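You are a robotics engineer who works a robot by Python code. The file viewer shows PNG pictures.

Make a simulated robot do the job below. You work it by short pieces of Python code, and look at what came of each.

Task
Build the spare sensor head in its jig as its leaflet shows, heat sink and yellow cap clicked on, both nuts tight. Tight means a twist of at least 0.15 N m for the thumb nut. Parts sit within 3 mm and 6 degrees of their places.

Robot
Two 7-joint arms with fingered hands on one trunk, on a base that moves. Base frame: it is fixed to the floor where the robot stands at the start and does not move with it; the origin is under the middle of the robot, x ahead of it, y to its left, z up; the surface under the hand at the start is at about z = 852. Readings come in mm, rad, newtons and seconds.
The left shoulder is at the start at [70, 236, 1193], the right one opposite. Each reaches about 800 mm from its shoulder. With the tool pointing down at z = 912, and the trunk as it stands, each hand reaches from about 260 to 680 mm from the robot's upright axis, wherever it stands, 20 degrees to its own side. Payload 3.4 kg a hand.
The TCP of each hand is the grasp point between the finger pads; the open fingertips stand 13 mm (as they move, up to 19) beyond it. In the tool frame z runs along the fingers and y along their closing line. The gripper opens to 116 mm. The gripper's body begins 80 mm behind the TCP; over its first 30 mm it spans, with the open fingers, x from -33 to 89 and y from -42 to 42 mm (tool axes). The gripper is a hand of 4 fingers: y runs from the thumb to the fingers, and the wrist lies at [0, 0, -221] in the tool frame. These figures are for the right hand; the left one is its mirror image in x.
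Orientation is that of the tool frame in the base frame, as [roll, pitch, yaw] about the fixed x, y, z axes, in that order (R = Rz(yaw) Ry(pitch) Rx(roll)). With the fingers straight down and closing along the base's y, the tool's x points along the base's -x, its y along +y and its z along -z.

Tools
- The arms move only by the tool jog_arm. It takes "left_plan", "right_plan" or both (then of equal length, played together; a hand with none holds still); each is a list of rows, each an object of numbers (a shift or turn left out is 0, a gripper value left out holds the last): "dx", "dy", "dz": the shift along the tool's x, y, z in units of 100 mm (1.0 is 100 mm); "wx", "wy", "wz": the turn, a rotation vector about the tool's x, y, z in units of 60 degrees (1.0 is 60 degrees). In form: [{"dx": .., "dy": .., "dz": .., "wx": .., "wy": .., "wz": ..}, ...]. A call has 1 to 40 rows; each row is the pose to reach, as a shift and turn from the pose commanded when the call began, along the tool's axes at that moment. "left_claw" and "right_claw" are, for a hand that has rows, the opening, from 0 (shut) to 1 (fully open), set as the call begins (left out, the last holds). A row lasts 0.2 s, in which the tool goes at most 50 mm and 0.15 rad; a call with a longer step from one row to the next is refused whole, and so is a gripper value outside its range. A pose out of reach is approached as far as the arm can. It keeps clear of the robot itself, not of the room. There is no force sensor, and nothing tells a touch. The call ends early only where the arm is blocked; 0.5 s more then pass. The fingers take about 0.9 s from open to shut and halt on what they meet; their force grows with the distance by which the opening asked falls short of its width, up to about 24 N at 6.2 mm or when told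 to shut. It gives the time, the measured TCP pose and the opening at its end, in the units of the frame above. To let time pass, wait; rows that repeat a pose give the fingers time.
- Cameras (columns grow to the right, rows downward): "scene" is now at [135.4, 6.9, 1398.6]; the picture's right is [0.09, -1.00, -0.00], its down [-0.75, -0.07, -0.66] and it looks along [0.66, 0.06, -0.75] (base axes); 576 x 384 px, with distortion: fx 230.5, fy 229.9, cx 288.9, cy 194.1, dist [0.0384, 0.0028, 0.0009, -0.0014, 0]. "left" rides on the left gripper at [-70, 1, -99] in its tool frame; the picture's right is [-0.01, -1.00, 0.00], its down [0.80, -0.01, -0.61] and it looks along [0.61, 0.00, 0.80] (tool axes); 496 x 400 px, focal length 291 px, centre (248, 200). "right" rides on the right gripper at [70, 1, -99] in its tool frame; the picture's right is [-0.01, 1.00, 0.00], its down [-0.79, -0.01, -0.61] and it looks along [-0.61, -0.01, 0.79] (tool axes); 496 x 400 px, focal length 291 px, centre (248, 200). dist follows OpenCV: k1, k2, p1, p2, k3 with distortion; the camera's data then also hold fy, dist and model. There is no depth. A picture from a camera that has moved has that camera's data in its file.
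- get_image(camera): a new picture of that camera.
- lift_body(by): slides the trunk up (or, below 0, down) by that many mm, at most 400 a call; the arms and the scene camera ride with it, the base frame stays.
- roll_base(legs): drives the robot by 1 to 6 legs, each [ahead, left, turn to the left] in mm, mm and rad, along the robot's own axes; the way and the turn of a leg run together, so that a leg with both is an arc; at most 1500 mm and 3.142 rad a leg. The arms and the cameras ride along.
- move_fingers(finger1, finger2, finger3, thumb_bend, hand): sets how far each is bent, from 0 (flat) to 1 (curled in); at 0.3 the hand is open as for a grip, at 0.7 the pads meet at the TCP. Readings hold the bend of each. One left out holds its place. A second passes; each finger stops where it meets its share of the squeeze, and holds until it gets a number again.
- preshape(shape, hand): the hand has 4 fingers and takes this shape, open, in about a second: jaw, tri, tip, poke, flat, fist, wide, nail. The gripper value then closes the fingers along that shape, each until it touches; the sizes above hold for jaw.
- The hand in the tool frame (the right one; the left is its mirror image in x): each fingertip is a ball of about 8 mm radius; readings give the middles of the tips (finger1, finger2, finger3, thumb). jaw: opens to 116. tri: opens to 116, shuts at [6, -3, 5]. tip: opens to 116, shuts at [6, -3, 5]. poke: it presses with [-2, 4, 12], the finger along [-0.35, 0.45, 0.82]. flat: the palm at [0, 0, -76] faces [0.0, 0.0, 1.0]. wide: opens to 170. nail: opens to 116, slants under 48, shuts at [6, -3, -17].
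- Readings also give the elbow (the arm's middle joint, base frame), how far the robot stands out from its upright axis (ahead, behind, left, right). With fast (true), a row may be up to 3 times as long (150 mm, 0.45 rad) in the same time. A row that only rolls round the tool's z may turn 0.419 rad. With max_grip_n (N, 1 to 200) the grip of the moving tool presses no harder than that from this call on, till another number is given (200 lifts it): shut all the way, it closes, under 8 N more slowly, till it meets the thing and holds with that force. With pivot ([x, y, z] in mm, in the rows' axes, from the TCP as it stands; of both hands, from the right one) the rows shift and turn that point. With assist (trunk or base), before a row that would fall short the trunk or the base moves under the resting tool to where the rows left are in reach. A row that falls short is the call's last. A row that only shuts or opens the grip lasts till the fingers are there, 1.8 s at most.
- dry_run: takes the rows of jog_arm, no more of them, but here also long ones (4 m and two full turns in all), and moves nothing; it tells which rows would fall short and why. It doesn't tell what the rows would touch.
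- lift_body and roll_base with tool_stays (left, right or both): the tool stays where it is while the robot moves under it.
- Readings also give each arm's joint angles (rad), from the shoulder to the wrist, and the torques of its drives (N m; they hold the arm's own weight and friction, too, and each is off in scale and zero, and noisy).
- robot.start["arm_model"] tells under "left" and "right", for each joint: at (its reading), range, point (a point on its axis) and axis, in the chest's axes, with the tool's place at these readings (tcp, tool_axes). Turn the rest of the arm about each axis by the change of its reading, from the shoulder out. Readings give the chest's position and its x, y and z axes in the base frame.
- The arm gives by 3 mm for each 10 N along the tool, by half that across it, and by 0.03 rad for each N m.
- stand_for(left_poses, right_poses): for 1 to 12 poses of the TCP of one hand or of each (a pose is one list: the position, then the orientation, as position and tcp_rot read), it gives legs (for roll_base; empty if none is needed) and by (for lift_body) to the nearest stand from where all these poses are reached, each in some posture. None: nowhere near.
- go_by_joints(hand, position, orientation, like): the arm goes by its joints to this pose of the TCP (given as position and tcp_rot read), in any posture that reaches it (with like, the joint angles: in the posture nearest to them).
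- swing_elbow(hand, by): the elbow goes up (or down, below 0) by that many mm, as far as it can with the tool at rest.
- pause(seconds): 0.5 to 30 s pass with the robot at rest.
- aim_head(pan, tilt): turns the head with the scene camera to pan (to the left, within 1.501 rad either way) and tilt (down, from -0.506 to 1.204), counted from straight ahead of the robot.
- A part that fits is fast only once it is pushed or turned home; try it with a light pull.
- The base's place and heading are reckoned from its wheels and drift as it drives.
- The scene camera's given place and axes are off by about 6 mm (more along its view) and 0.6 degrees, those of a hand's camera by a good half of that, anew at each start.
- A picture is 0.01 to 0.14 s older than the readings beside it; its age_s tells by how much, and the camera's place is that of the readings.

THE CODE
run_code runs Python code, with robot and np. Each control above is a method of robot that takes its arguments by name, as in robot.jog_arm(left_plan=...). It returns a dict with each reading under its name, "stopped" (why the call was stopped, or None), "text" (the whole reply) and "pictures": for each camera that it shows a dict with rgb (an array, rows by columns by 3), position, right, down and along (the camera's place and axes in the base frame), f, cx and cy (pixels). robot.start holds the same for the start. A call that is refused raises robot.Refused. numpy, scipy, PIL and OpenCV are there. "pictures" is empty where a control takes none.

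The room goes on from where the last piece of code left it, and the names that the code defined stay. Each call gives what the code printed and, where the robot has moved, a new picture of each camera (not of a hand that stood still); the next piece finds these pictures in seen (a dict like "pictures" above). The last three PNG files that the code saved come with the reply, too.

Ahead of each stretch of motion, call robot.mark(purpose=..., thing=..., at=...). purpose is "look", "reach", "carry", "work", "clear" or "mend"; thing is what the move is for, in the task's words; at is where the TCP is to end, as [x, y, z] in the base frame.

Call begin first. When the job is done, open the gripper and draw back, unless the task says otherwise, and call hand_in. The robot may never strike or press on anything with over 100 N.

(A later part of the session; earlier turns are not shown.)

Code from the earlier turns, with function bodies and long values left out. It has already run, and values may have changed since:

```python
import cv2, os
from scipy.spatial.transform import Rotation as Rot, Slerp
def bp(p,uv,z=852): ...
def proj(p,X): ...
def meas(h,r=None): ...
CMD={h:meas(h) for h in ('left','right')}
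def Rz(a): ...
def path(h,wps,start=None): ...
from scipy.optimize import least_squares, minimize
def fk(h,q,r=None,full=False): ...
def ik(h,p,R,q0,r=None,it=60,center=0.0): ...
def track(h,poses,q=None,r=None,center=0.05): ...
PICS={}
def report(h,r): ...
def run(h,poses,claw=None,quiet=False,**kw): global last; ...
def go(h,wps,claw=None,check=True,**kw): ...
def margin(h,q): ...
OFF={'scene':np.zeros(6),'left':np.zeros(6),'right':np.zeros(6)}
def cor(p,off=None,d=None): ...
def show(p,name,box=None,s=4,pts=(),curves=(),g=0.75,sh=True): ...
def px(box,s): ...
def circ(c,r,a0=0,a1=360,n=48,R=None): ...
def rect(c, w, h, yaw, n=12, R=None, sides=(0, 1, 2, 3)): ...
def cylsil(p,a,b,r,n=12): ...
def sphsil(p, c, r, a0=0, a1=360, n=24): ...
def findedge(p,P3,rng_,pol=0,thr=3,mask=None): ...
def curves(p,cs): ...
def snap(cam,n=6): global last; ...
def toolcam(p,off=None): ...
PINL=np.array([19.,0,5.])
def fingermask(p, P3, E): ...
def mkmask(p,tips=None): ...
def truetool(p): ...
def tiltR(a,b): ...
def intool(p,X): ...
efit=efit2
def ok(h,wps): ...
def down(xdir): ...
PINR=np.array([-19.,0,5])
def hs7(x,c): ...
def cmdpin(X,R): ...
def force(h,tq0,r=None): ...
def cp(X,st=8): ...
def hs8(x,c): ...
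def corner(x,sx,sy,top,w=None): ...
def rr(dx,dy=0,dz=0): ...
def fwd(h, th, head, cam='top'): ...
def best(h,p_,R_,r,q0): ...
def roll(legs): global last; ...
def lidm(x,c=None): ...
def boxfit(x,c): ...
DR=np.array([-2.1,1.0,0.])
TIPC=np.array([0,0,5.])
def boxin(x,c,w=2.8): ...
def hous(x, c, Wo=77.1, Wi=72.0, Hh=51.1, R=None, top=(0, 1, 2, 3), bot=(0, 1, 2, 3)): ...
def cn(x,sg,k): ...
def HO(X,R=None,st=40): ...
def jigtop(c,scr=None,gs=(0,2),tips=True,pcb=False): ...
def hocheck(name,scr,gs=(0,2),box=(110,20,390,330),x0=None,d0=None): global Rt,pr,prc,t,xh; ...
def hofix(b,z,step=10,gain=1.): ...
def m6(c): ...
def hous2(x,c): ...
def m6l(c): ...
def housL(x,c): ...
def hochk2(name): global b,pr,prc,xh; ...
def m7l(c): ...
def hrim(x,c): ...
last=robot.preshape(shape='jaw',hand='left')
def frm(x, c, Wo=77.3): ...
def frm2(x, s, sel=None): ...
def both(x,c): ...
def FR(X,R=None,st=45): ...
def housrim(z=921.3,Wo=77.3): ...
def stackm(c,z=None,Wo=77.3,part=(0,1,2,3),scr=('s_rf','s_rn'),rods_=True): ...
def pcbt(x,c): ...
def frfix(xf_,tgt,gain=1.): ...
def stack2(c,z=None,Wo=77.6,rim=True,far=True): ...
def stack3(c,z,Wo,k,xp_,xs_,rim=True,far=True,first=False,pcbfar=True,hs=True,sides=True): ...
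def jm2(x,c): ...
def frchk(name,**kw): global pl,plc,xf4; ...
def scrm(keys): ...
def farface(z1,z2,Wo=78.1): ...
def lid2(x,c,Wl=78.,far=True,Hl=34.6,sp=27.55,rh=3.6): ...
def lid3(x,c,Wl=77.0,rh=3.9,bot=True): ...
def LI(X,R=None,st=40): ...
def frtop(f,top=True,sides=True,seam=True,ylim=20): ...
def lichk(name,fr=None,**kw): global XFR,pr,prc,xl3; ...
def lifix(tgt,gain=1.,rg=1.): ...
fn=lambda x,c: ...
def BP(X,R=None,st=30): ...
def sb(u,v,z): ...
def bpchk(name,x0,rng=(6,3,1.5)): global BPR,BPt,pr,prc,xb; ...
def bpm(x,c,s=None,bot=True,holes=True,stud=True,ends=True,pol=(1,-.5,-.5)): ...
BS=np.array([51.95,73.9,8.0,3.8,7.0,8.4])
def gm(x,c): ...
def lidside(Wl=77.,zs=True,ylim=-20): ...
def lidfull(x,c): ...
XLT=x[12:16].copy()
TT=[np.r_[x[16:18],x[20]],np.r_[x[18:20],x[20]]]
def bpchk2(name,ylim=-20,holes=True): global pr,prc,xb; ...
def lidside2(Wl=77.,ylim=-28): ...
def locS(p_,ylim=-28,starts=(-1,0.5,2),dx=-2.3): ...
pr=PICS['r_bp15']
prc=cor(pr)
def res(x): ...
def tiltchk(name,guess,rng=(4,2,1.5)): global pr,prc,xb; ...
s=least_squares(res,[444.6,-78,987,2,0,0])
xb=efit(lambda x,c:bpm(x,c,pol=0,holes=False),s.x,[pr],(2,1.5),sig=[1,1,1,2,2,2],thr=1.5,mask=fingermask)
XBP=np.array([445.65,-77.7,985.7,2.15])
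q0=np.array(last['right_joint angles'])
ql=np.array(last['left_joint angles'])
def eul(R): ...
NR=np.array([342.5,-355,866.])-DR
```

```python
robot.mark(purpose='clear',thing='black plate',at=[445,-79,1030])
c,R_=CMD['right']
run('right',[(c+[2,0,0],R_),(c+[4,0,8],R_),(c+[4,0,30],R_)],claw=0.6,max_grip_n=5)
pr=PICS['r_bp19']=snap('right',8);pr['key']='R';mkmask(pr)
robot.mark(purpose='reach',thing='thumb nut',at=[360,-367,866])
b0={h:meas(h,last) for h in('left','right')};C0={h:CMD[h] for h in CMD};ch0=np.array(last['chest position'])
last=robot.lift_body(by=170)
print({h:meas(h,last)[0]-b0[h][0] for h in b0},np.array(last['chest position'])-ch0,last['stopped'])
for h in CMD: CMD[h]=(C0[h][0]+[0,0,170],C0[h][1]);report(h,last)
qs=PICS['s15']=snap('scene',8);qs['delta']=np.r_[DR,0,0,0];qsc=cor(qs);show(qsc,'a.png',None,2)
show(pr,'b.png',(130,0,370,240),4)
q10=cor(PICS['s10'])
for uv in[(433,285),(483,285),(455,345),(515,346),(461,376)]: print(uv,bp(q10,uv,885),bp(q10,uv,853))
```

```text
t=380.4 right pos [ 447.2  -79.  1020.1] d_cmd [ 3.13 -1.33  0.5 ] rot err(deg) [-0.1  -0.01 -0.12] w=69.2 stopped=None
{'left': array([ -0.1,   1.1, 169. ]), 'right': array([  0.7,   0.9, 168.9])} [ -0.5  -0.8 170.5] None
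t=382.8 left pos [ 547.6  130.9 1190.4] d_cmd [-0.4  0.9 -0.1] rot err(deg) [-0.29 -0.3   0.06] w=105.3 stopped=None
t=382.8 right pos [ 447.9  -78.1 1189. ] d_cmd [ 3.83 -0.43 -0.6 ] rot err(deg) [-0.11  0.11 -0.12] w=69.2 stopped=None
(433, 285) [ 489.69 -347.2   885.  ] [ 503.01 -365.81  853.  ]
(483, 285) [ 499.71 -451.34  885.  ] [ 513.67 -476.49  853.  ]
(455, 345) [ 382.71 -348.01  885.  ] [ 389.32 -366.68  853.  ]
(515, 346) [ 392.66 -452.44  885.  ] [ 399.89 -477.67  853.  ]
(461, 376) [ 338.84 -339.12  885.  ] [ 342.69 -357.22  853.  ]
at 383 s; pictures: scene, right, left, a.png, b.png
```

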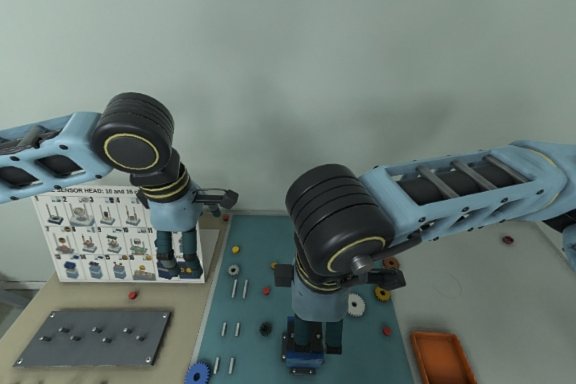

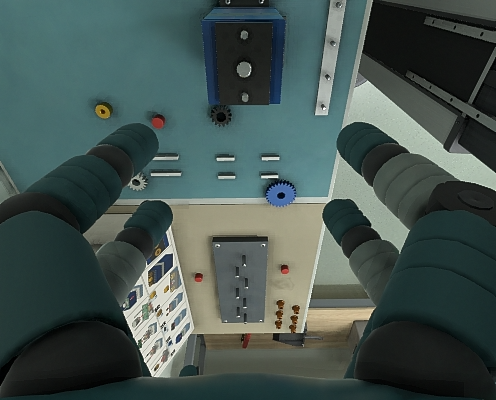

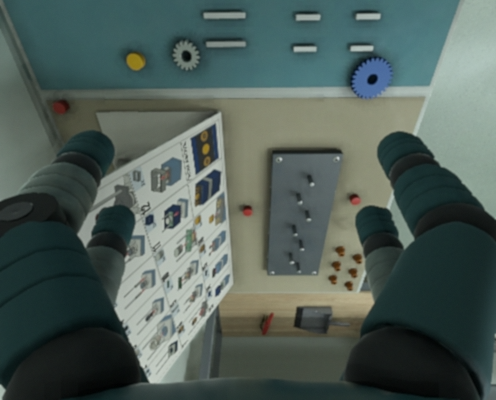

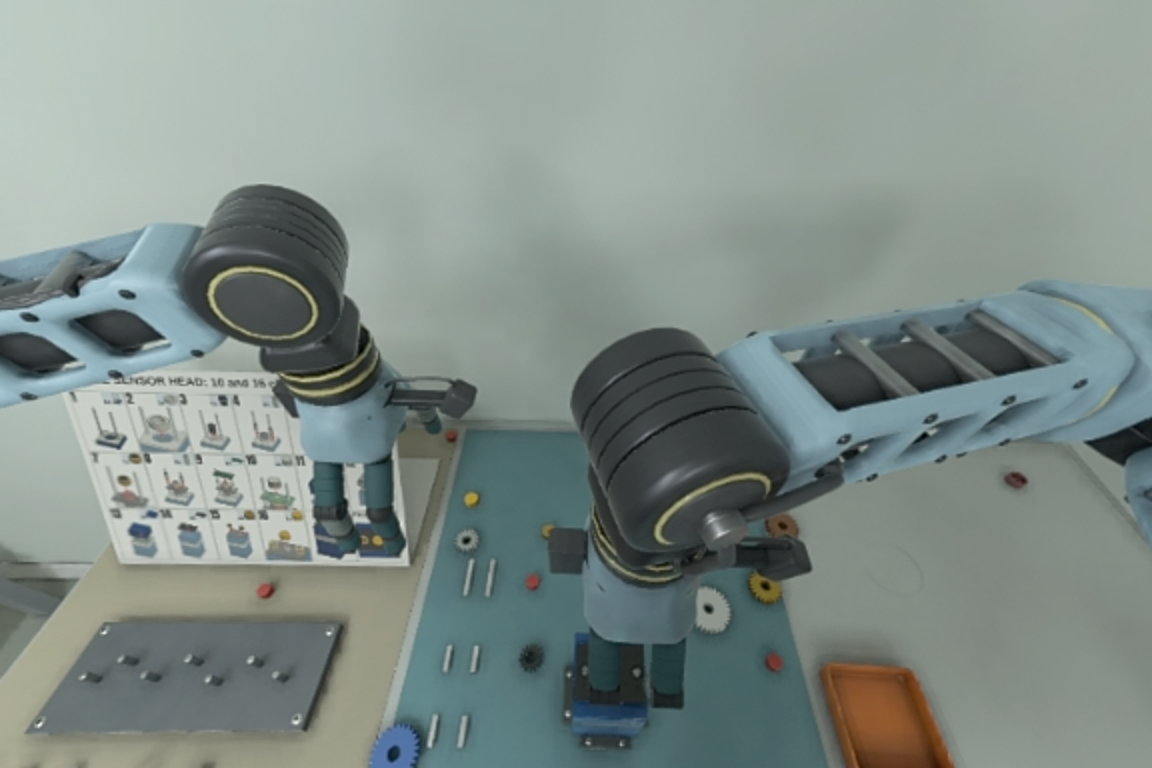

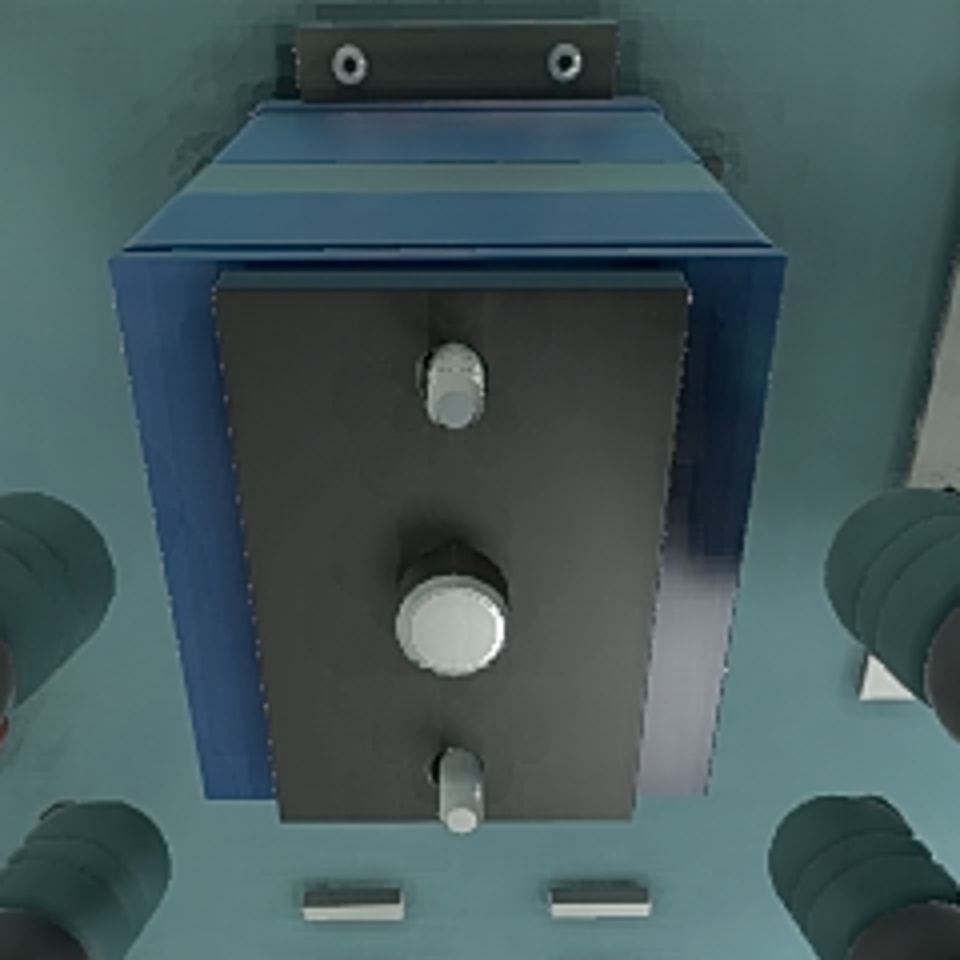

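```python
print(TIPC,PINL,PINR,OFF)
PN=np.array([19,0,4.6])
RN=down(-35);NRt=np.array([342.6,-356,861.])
def NP(X,R,st=45,rs=.14,pin=None): return (np.array(X,float)-DR-R@(PN if pin is None else pin)-[3,-1,1],R,st,rs)
wr=[(np.array([430,-200,1060.]),down(-60),45,.14),NP(NRt+[15,25,90],RN,45),NP(NRt+[0,0,32],RN,25)]
print(ok('right',wr),ok('right',wr+[NP(NRt,RN)]),len(path('right',wr)))
qr,w=track('right',path('right',wr));print(qr,w)
```

```text
[0. 0. 5.] [19.  0.  5.] [-19.   0.   5.] {'scene': array([ 0.61, -1.02,  3.22,  0.  ,  0.01,  0.01]), 'left': array([ 1.17, -3.04, -1.85,  0.  , -0.  ,  0.01]), 'right': array([ 0.13,  0.24,  0.45, -0.  ,  0.  , -0.  ]), 'none': array([0., 0., 0., 0., 0., 0.])}
right hand would fall short: row 2, 3, 4, 5, 6, 7, 8, 9, 10, 11, 12 (row 2: joint 4 at its end (1 is at the sh right hand would fall short: row 2, 3, 4, 5, 6, 7, 8, 9, 10, 11, 12, 13 (row 2: joint 4 at its end (1 is at th 12
[ 0.41  1.54 -1.76  2.45 -2.84  0.93  0.45] 207.0045004667266
at 383 s; pictures: scene
```

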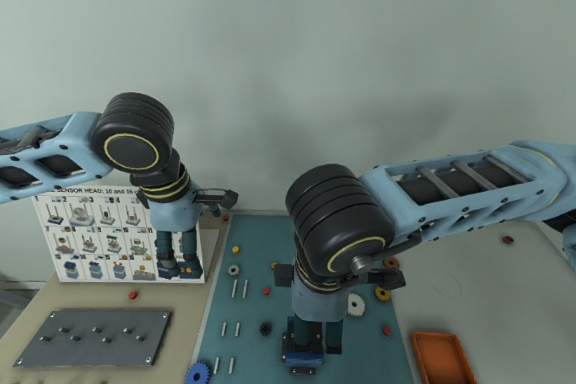

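```python
wr=[(np.array([475,-160,1110.]),down(-75),45,.14),(np.array([470,-225,1000.]),down(-55),45,.14),(np.array([410,-300,925.]),RN,45,.14),NP(NRt+[6,6,42],RN,40),NP(NRt+[0,0,30],RN,15)]
print(ok('right',wr),ok('right',wr+[NP(NRt,RN)]),len(path('right',wr)))
qr,w=track('right',path('right',wr));print(qr,w)
if ok('right',wr+[NP(NRt,RN)])=='OK':
    go('right',wr,claw=0.27,max_grip_n=6)
    print(last['right_joint angles'],last['right_fingertips'])
    pr=PICS['r_n1']=snap('right',8);pr['key']='R';mkmask(pr);pr['delta']=np.r_[DR+[0,0,2.],0,0,0];prc=cor(pr)
    show(prc,'a.png',(130,20,370,260),4,curves=[proj(prc,circ([342.6,-356,865],10.5))])
```

```text
OK OK 13
[ 0.37  1.53 -1.72  2.44 -2.84  0.93  0.45] 11.535632418074954
t=386.4 right pos [ 329.6 -346.8  894.4] d_cmd [ 3.46 -1.7  -0.2 ] rot err(deg) [ 0.12  0.33 -0.01] w=31.5 stopped=None
[0.902, 1.517, -2.248, 2.438, -2.852, 0.922, 0.468] [[18.5, 23.8, 3.9], [-19.1, 23.4, 4.5], [-18.4, -23.6, 5.0], [18.9, -24.0, 5.1]]
at 386 s; pictures: scene, right, a.png
```

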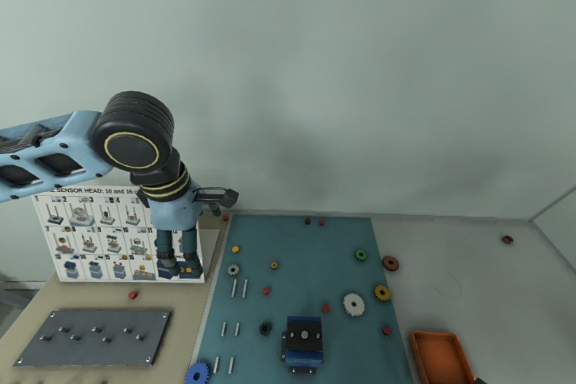

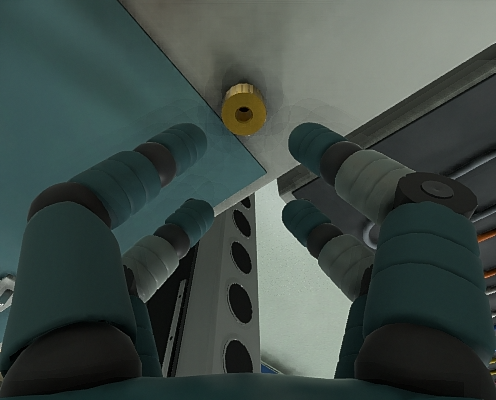

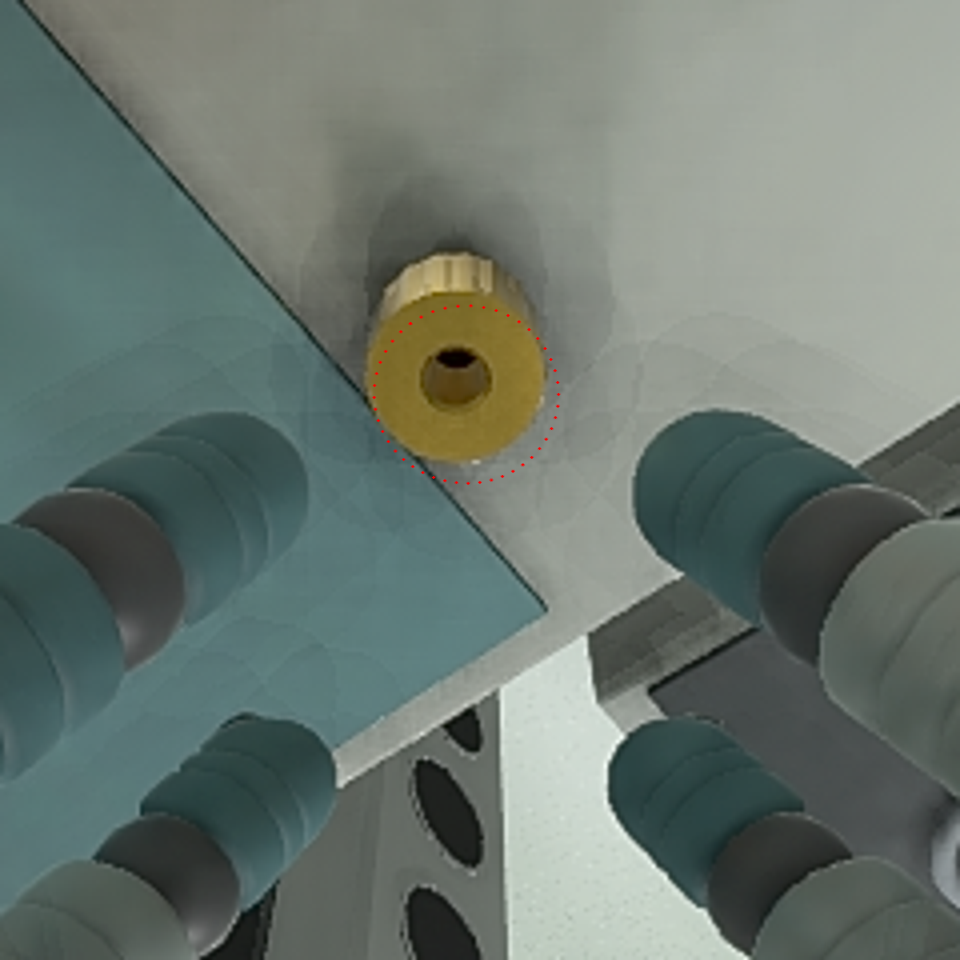

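```python
def nutm(x,c,R=None,h=None,rb=None,bot=True,bore=True,arc=None):
    R=NS[0] if R is None else R;h=NS[1] if h is None else h;rb=NS[2] if rb is None else rb
    R_=tiltR(x[3],x[4]) if len(x)>3 else np.eye(3);c0=np.array(x[:3]);n=R_[:,2]
    v=R_.T@(c['position']-c0);a=np.degrees(np.arctan2(v[1],v[0]))
    o=[(circ(c0,R,a+115,a+245,14,R_),(1,.3,-1.3)),(circ(c0,R,a-50,a+50,10,R_),0)]
    if bore: o+=[(circ(c0,rb,a,a+360,16,R_),-1)]
    if bot: o+=[(circ(c0-h*n,R,a-45,a+45,10,R_),(1,.3,-1.3))]
    return o
NS=np.array([10.3,13,4.1])
X0=bp(prc,px((130,20),4)(456,378),865.6)
xn=efit(lambda x,c:nutm([x[0],x[1],852.6+x[3]],c,x[2],x[3],x[4]),[X0[0],X0[1],*NS],[pr],(3,1.5),thr=2)
NS=xn[2:].copy();Xn=np.array([xn[0],xn[1],852.6+xn[3]]);print(intool(pr,Xn))
def ballfit(p,tips,r=8.,arc=(-75,75),quiet=True):
    q=toolcam(p);out=[]
    for tp in tips:
        def fn(x,c):
            S=sphsil(q,x[:3],r,n=72);uv=proj(q,S);c_=proj(q,x[:3]);d=np.array([-np.sign(tp[1])*(1 if p['cam']=='right' else -1),-.75]);d=d/np.linalg.norm(d)
            if not hasattr(fn,'idx'):
                u=(uv-c_)/np.linalg.norm(uv-c_,axis=1)[:,None];i0=np.argmax(u@d);fn.idx=(i0+np.arange(-15,16))%71
            return [(S[fn.idx],0)]
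        out.append(efit(fn,np.array(tp,float),[p],(4,2,1.5),sig=[1,1,.3],camfn=lambda x,i:q,quiet=quiet))
    return out
tips=np.array(last['right_fingertips']);B=ballfit(pr,[[19,23.6,4.6],[19,-23.8,4.6]],quiet=False)
q=toolcam(pr)
show(prc,'a.png',(150,60,350,190),5,curves=curves(prc,nutm(Xn,prc))+[proj(q,sphsil(q,b_,8)) for b_ in B])
```

```text
fit [ 345.29 -356.41    9.93   13.1     3.94] n 48 of 50 med px 0.14 inl 0.98
[20.67 -1.88 28.54]
fit [18.29 23.62  4.7 ] n 31 of 31 med px 0.13 inl 1.0
fit [ 18.49 -23.92   4.76] n 31 of 31 med px 0.21 inl 0.94
at 386 s; pictures: a.png
```

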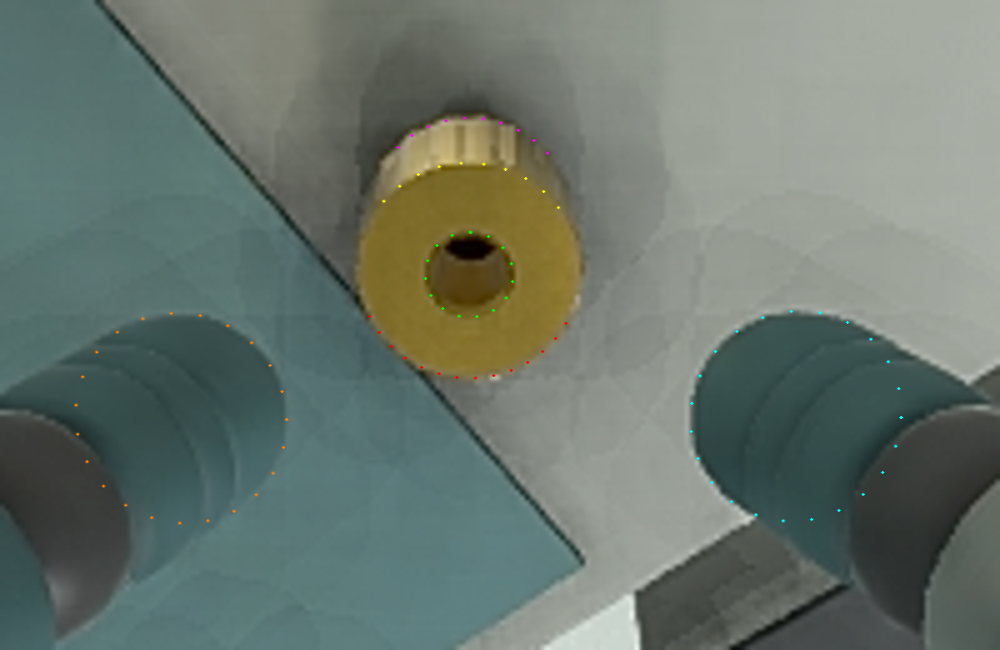

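```python
def nutchk(name,guess,h='right',free=False,rng=(5,2.5,1.5),box=(170,70,330,200),sigz=.3,**kw):
    global pr,prc,xn,NT
    pr=PICS[h[0]+'_'+name]=snap(h,8);pr['key']='R';mkmask(pr);q=toolcam(pr)
    # fit in a level frame that rides with the tool
    pr['delta']=np.r_[DR+[0,0,2.],0,0,0];prc=cor(pr);t,Rt=truetool(pr)
    xn=efit(lambda x,c:nutm(x,c,**kw),[*(t+Rt@np.array(guess,float)),0,0],[pr],rng,sig=[3,3,sigz]+([5,5] if free else [.1,.1]),thr=2)
    NT=intool(pr,xn[:3]);print('nut top in tool',NT,'tilt',xn[3:])
    show(prc,'a.png',box,6,curves=curves(prc,nutm(xn,prc,**kw)))
c,R_=CMD['right'];t,Rt=truetool(pr);nt=intool(pr,Xn)
d_=Rt@(nt-[18.5,-.15,6])
go('right',[(c+[d_[0],d_[1],-8],R_,8),(c+d_,R_,7)])
nutchk('n2',[18.5,0,6],sigz=3)
```

```text
t=388.0 right pos [ 332.5 -345.6  873. ] d_cmd [ 3.69 -0.73  0.95] rot err(deg) [0.12 0.33 0.11] w=31.5 stopped=None
fit [ 345.31 -356.21  866.39    0.01   -0.01] n 50 of 50 med px 0.12 inl 0.96
nut top in tool [19.6   0.44  7.69] tilt [ 0.01 -0.01]
at 388 s; pictures: scene, right, a.png
```

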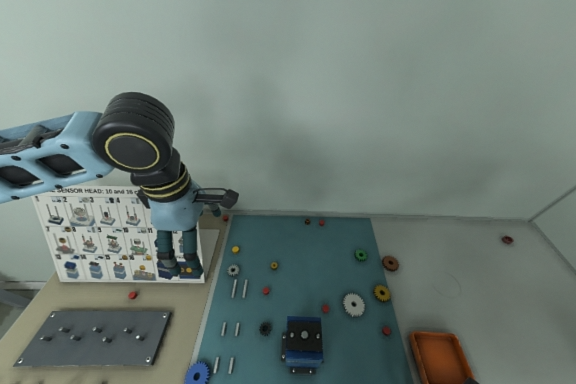

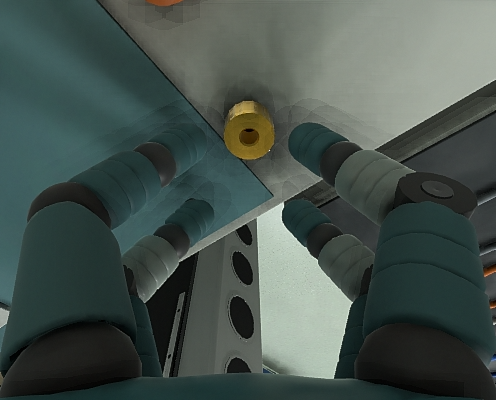

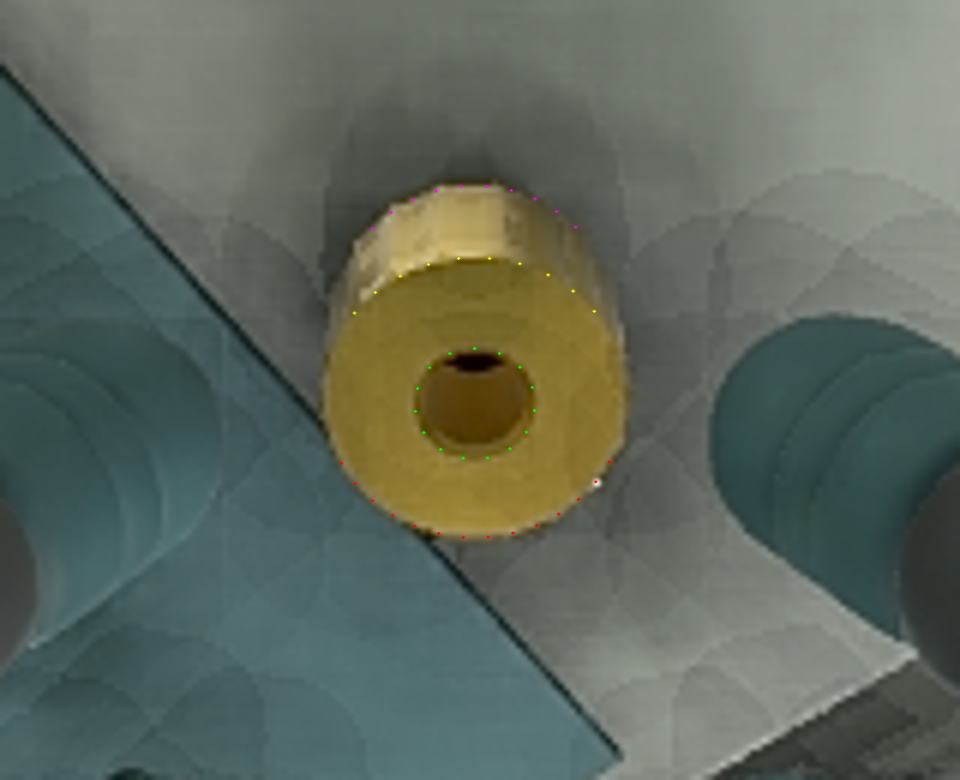

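```python
c,R_=CMD['right'];t,Rt=truetool(pr)
d_=Rt@(NT-[18.55,-.15,1.0])
go('right',[(c+d_,R_,3.5)])
nutchk('n3',[18.5,0,1],sigz=3)
```

```text
t=388.9 right pos [ 331.7 -346.9  866.8] d_cmd [ 2.39 -0.98  1.45] rot err(deg) [0.12 0.33 0.11] w=31.5 stopped=None
fit [ 343.54 -356.31  866.15    0.02    0.01] n 50 of 50 med px 0.09 inl 1.0
nut top in tool [18.3   0.12  1.43] tilt [0.02 0.01]
at 389 s; pictures: scene, right, a.png
```

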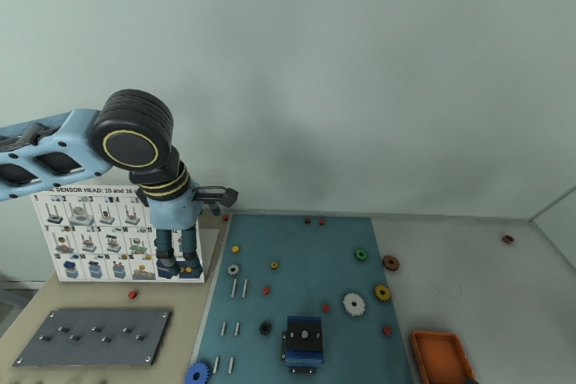

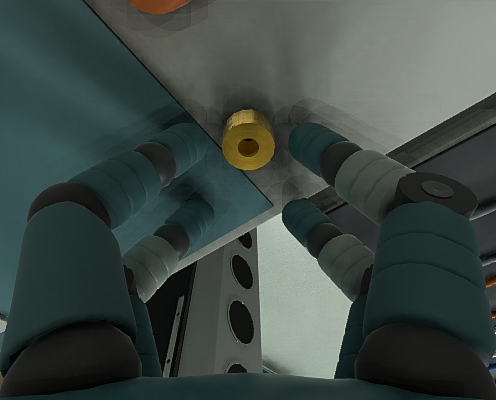

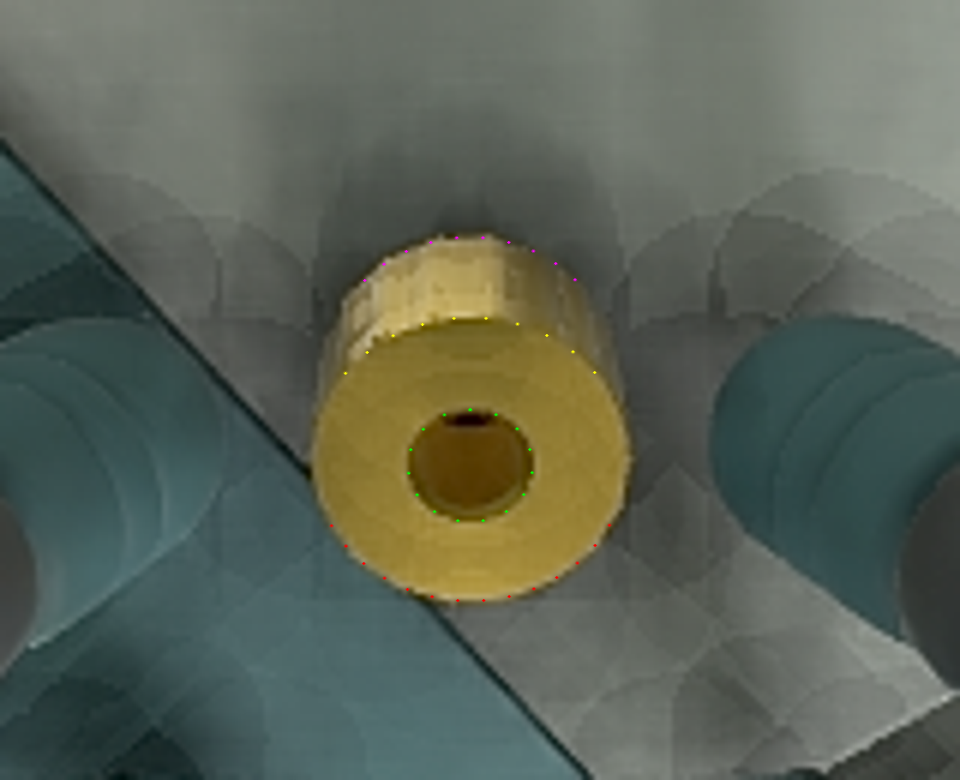

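```python
run('right',[CMD['right']]*4,claw=0.08,max_grip_n=7);print(last['right_fingertips'])
nutchk('n4',NT,free=True,sigz=2)
robot.mark(purpose='carry',thing='thumb nut',at=[430,-41,1012])
c,R_=CMD['right']
go('right',[(c+[0,0,8],R_,4),(c+[8,8,22],R_,9)])
nutchk('n5',NT,free=True,sigz=2);print(last['right_fingertips'])
```

```text
t=390.7 right pos [ 331.8 -346.8  866.7] d_cmd [ 2.49 -0.88  1.35] rot err(deg) [ 0.12  0.33 -0.01] w=13.8 stopped=None
[[18.7, 17.4, 5.4], [-19.3, 6.9, 2.4], [-18.4, -5.4, 2.5], [19.5, -14.7, 4.3]]
fit [ 342.89 -356.46  866.14    1.5    -0.88] n 49 of 50 med px 0.07 inl 1.0
nut top in tool [17.81  0.65  1.32] tilt [ 1.5  -0.88]
t=392.1 right pos [ 339.5 -339.6  888.2] d_cmd [ 2.19 -1.68  0.85] rot err(deg) [ 0.12  0.33 -0.01] w=13.8 stopped=None
fit [ 352.4  -350.8   887.83    1.66   -0.46] n 50 of 50 med px 0.11 inl 0.98
nut top in tool [17.77  0.67  1.54] tilt [ 1.66 -0.46]
[[18.7, 17.4, 5.4], [-19.3, 6.9, 2.4], [-18.4, -5.4, 2.5], [19.5, -14.7, 4.3]]
at 392 s; pictures: scene, right, a.png
```

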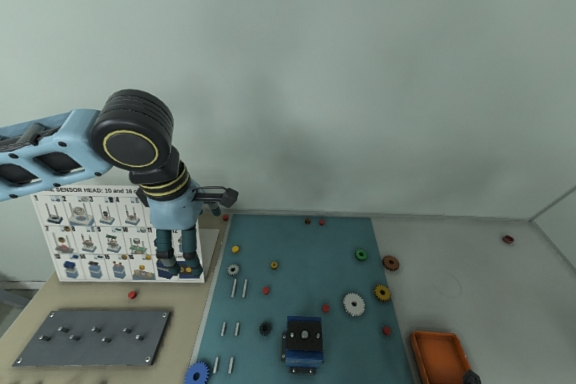

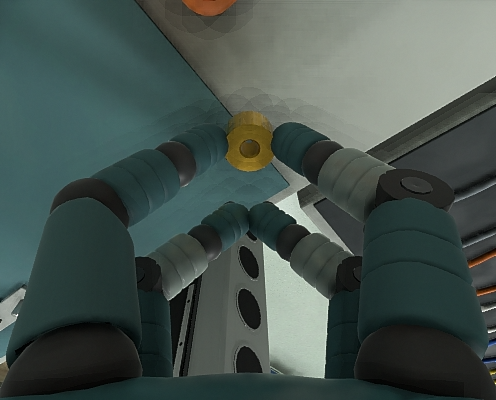

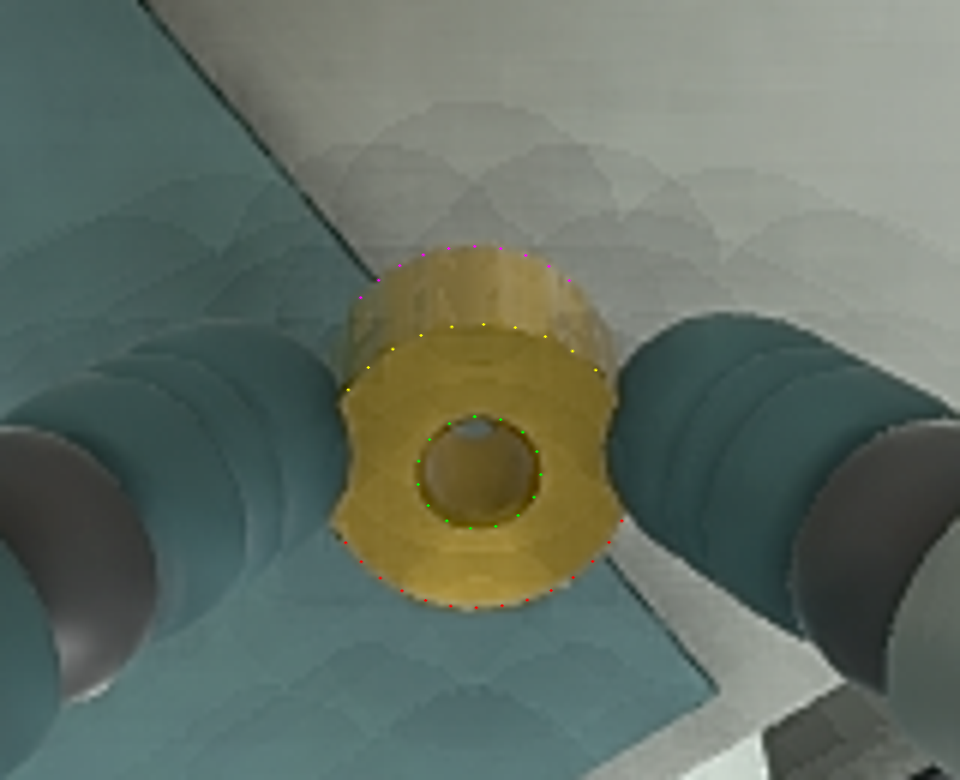

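```python
p19=PICS['r_bp19'];locS(p19,ylim=10)
def topm(x,c,rods_=(0,1),stud=True,lid=True,plate=True):
    # x: plate x,y,z,yaw, T0 x,y, T1 x,y, tip z, stud h
    o=[];c0=np.array(x[:3]);pos=c['position']
    if plate:
        rs=rect(c0,BS[0],BS[1],x[3],14)
        for i in range(4):
            nrm=Rz(x[3]+90*i)@[1.,0,0];facing=(pos-c0-nrm*BS[i%2]/2)@nrm>0
            o.append((rs[i],(1,-.3,-.7) if facing else (1,0,-1)))
    if lid:
        rs=rect(XLT[:3],77,77,XLT[3],14)
        for i in(0,2):
            nrm=Rz(XLT[3]+90*i)@[1.,0,0];facing=(pos-XLT[:3]-nrm*38.5)@nrm>0
            if not facing: o.append((rs[i],(-.5,-.5,1)))
    if stud:
        v=pos-c0;a=np.degrees(np.arctan2(v[1],v[0]));o.append((circ(c0+[0,0,x[9]-.3],7.0,a+80,a+280,14),1))
    for j in rods_:
        T=np.array([x[4+2*j],x[5+2*j],x[8]]);v=pos-T;a=np.degrees(np.arctan2(v[1],v[0]))
        o+=[(k,1) for k in cylsil(c,T-[0,0,9],T-[0,0,2],3.0,5)]+[(circ(T,2.0,a+130,a+230,6),1)]
    return o
XT=np.r_[XBP,TT[0][:2],TT[1][:2],997.5,8.4]
x=efit(lambda x,c:scrm(('s_rf','s_rn'))+lidside2(ylim=20)+topm(x[6:],c),np.r_[p19['delta'],XT],[p19],(2,1.5),sig=[2,2,.7,.002,.002,.004,.5,.5,.4,.5,.3,.3,.3,.3,.4,.3],camfn=lambda x,i:cor(p19,None,x[:6]),thr=2)
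p19['delta']=x[:6];XT=x[6:].copy();print(XT)
show(cor(p19),'a.png',(150,50,340,220),6,curves=curves(cor(p19),topm(XT,cor(p19))),g=.6)
TN=[np.r_[XT[4:6],XT[8]],np.r_[XT[6:8],XT[8]]];print(TN,np.linalg.norm(TN[0]-TN[1]))
```

```text
inliers [np.int64(23), np.int64(55), np.int64(55)] [-3.47  1.31  2.56] [ 0.05  0.04 -0.1 ]
fit [  -3.49    1.35    2.44    0.      0.     -0.    445.6   -78.03  986.26    1.77  443.93  -50.6   446.03 -105.85  997.9     8.03] n 181 of 200 med px 0.09 inl 0.93
[ 445.6   -78.03  986.26    1.77  443.93  -50.6   446.03 -105.85  997.9     8.03]
[array([443.93, -50.6 , 997.9 ]), array([ 446.03, -105.85,  997.9 ])] 55.28761676286997
at 392 s; pictures: a.png
```

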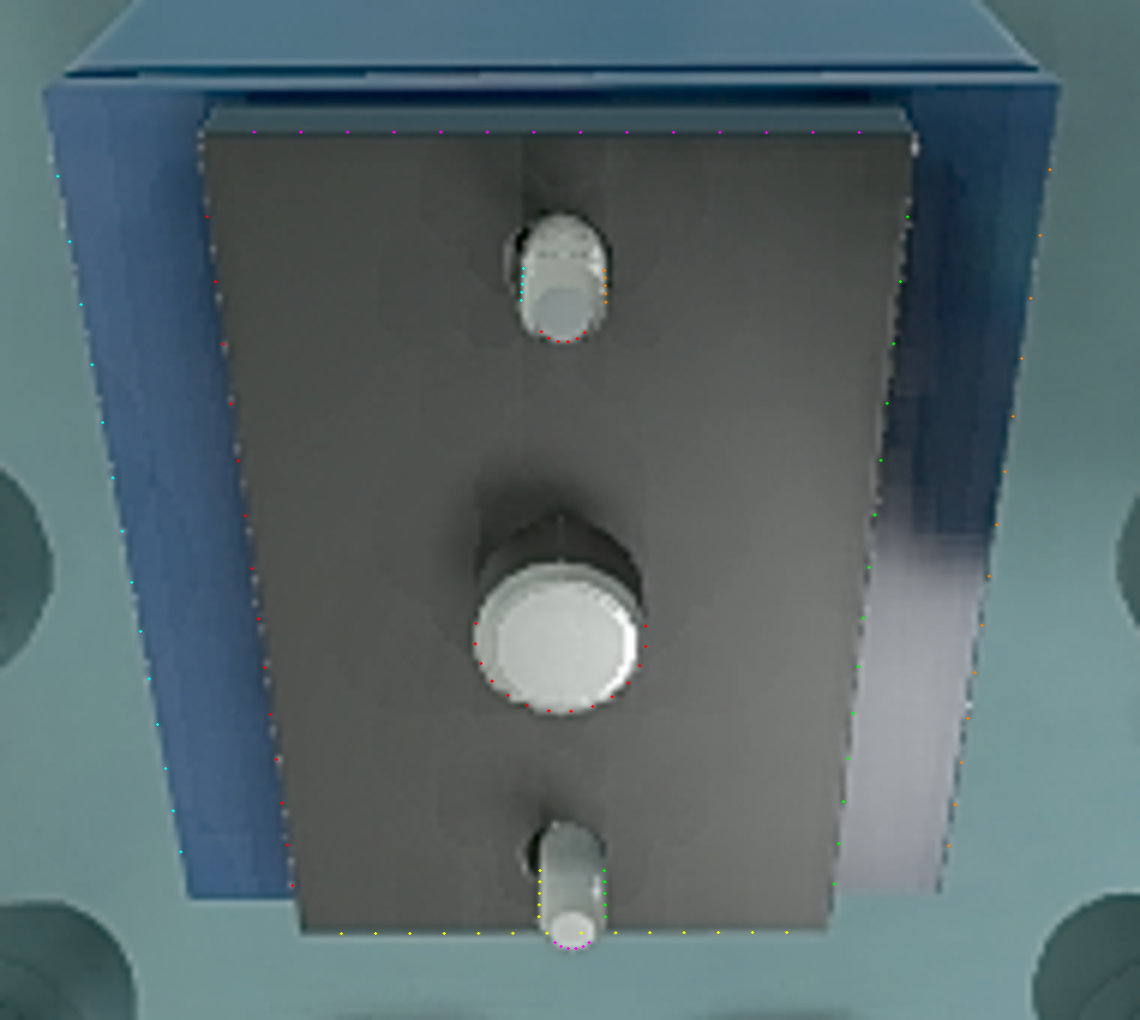

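```python
RS=down(-33)
def NP(X,R,st=25,rs=.14): return (np.array(X,float)-DR-R@NT-[3,-1,1.5],R,st,rs)
go('right',[NP([385,-300,900],RN,18),NP([425,-215,905],RS,22)])
n0=NT.copy();nutchk('n6',NT,free=True,sigz=2)
if np.abs(NT-n0).max()<.5:
    wr=[NP([432,-190,985],RS,24),NP([438,-160,1024],RS,24),NP([TN[0][0],TN[0][1]-12,1026],RS,24),NP([*TN[0][:2],1021],RS,8)]
    print(ok('right',wr));go('right',wr)
    nutchk('n7',NT,free=True,sigz=2)
    show(prc,'b.png',(110,0,390,280),4,curves=curves(prc,topm(XT,prc)),g=.6)
```

```text
t=394.6 right pos [ 412.2 -206.8  905.8] d_cmd [ 2.64 -2.04  0.76] rot err(deg) [-0.17  0.11 -0.  ] w=13.7 stopped=None
fit [ 421.73 -214.08  905.03    0.28   -0.62] n 40 of 50 med px 0.06 inl 0.9
nut top in tool [17.29  0.28  2.15] tilt [ 0.28 -0.62]
at 395 s; pictures: scene, right, a.png
```

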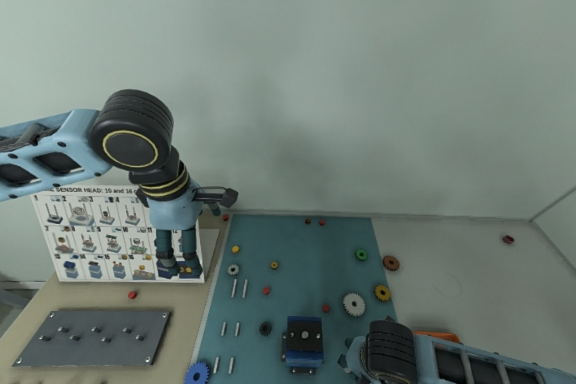

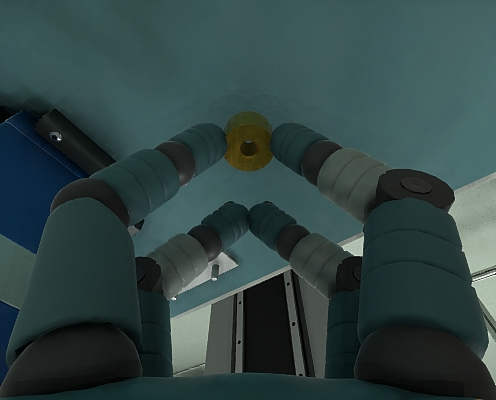

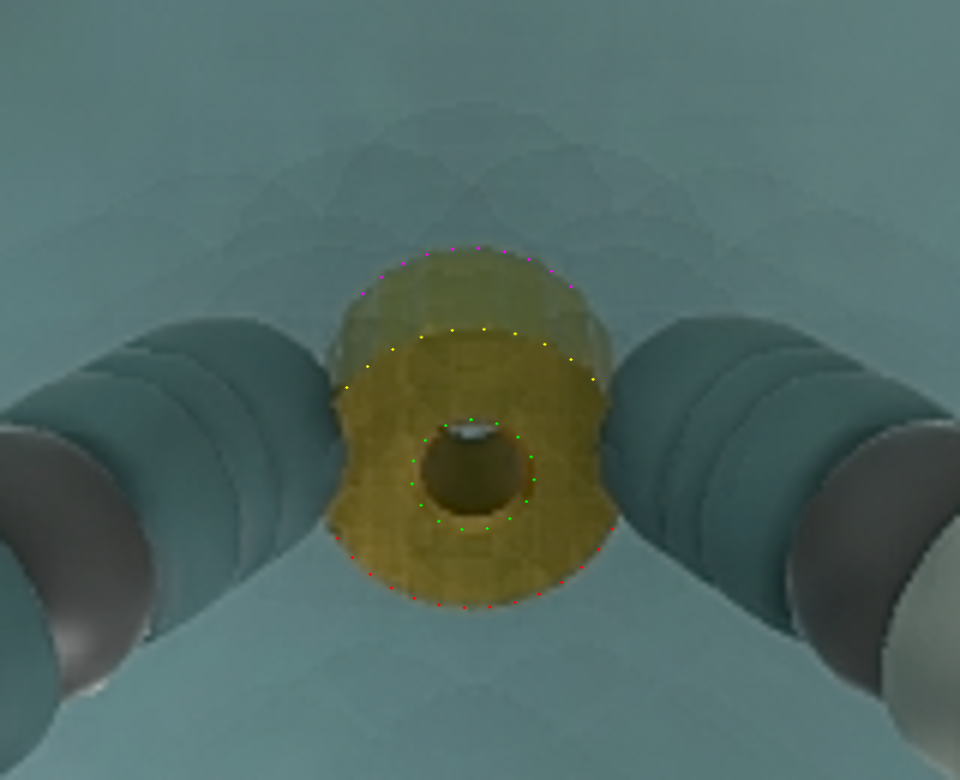

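```python
NT=np.array([17.7,.35,1.55])
wr=[NP([432,-190,985],RS,24),NP([438,-160,1024],RS,24),NP([TN[0][0],TN[0][1]-12,1026],RS,24),NP([*TN[0][:2],1021],RS,8)]
go('right',wr)
nutchk('n7',NT,free=True,sigz=.1,bore=False)
show(prc,'b.png',(110,0,390,280),4,curves=curves(prc,topm(XT,prc)),g=.6)
```

```text
t=398.6 right pos [ 430.7  -40.7 1020.2] d_cmd [ 2.33 -0.04 -0.85] rot err(deg) [-0.17  0.11 -0.12] w=13.7 stopped=None
fit [ 441.93  -51.18 1021.93   -0.75   -0.76] n 34 of 34 med px 0.1 inl 0.97
nut top in tool [17.23  0.15  1.59] tilt [-0.75 -0.76]
at 399 s; pictures: scene, right, a.png, b.png
```

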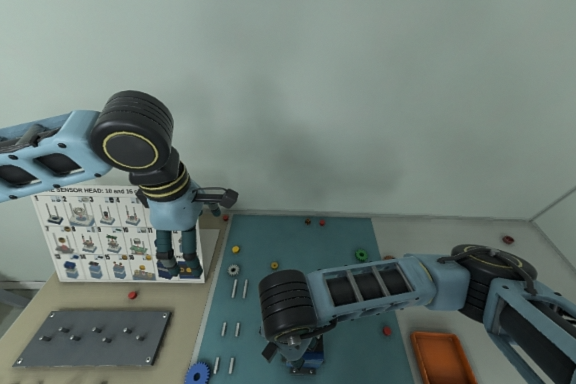

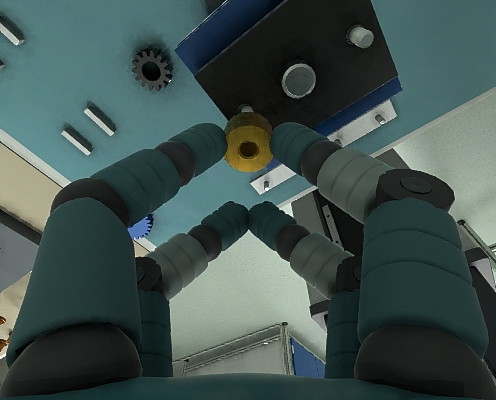

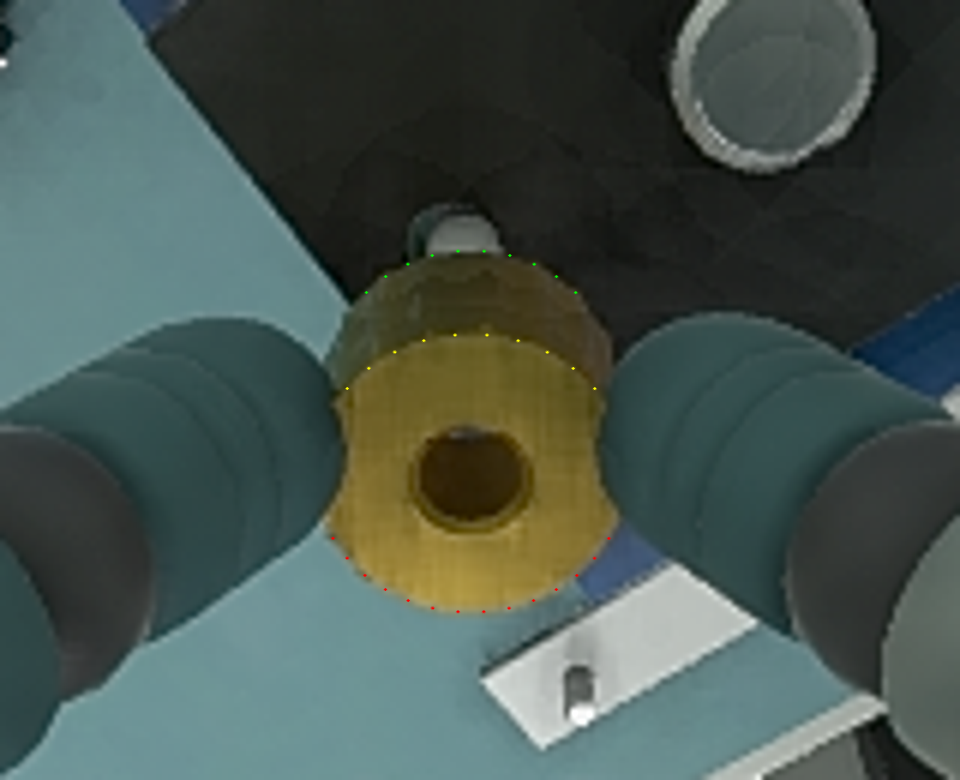

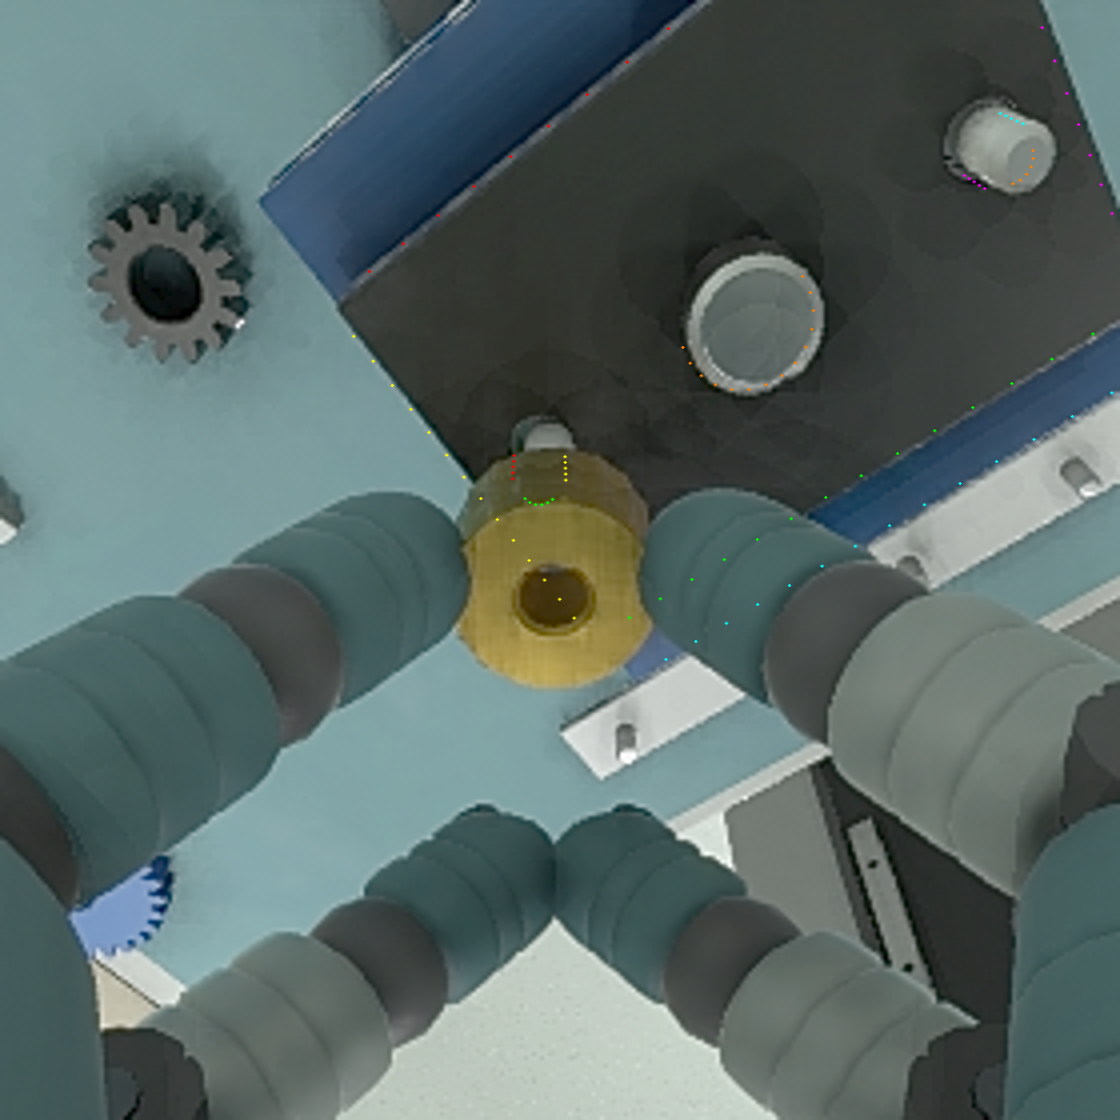

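```python
def partmask(p,Xtop,R=10.6,h=13.3):
    q=toolcam(p);m=p['fm'].astype(np.uint8)
    P3=np.vstack([circ(np.array(Xtop)+[0,0,z],R+.8,n=24) for z in(-.5,h+.5)]);cv2.fillConvexPoly(m,cv2.convexHull(proj(q,P3).round().astype(np.int32)),1);p['fm']=m>0
def locT(p_,rods_=(0,1),extra=None,d0=None,spread=1.8,**kw):
    res=[];fn=lambda x,c:topm(XT,c,rods_,**kw)+([] if extra is None else extra(c))
    d0=np.r_[-2.5,1,1.8] if d0 is None else d0[:3]
    for dx,dy in[(0,0),(spread,0),(-spread,0),(0,spread),(0,-spread)]:
        d=efit(fn,np.r_[d0+[dx,dy,0],0,0,0],[p_],(4,2,1.5),sig=(3,3,1.2,.003,.003,.006),camfn=lambda x,i:cor(p_,None,x),quiet=True,mask=fingermask,thr=2)
        c=cor(p_,None,d);n=0;m=0
        for P3,pol in fn(0,c):
            E,nn,ok_=findedge(c,P3,1.5,pol,2,lambda P3,E:fingermask(c,P3,E));n+=(ok_&(np.abs(((proj(c,P3)-E)*nn).sum(1))<.6)).sum()
        res.append((int(n),d))
    n,d=max(res,key=lambda a:a[0]);p_['delta']=d;print('inliers',[a[0] for a in res],d[:3],np.degrees(d[3:]));return cor(p_)
def nutvs(j,rods_=(0,1),**kw):
    global prc,NB
    mkmask(pr);partmask(pr,NT);prc=locT(pr,rods_,**kw);t,Rt=truetool(pr)
    top=t+Rt@NT;n=tiltR(xn[3],xn[4])[:,2];NB=top-n*NS[1]
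    print('nut bottom vs tip',NB-TN[j],'tool tilt',Rt[:,2])
    show(prc,'b.png',(110,0,390,280),4,curves=curves(prc,topm(XT,prc)),g=.6)
nutvs(0)
```

```text
Traceback (most recent call last):
  File "code260", line 16, in nutvs
    mkmask(pr);partmask(pr,NT);prc=locT(pr,rods_,**kw);t,Rt=truetool(pr)
                                   ~~~~^^^^^^^^^^^^^^^
  File "code260", line 8, in locT
    d=efit(fn,np.r_[d0+[dx,dy,0],0,0,0],[p_],(4,2,1.5),sig=(3,3,1.2,.003,.003,.006),camfn=lambda x,i:cor(p_,None,x),quiet=True,mask=fingermask,thr=2)
  File "code23", line 46, in efit2
    s=least_squares(f,x,x_scale='jac',max_nfev=25);x=s.x
  File "code23", line 43, in f
    o.append((((uv-E)*n).sum(1)/.3)[ok])
                ~~^~
ValueError: operands could not be broadcast together with shapes (116,2) (130,2)
at 399 s; pictures: none, as the robot has not moved
```

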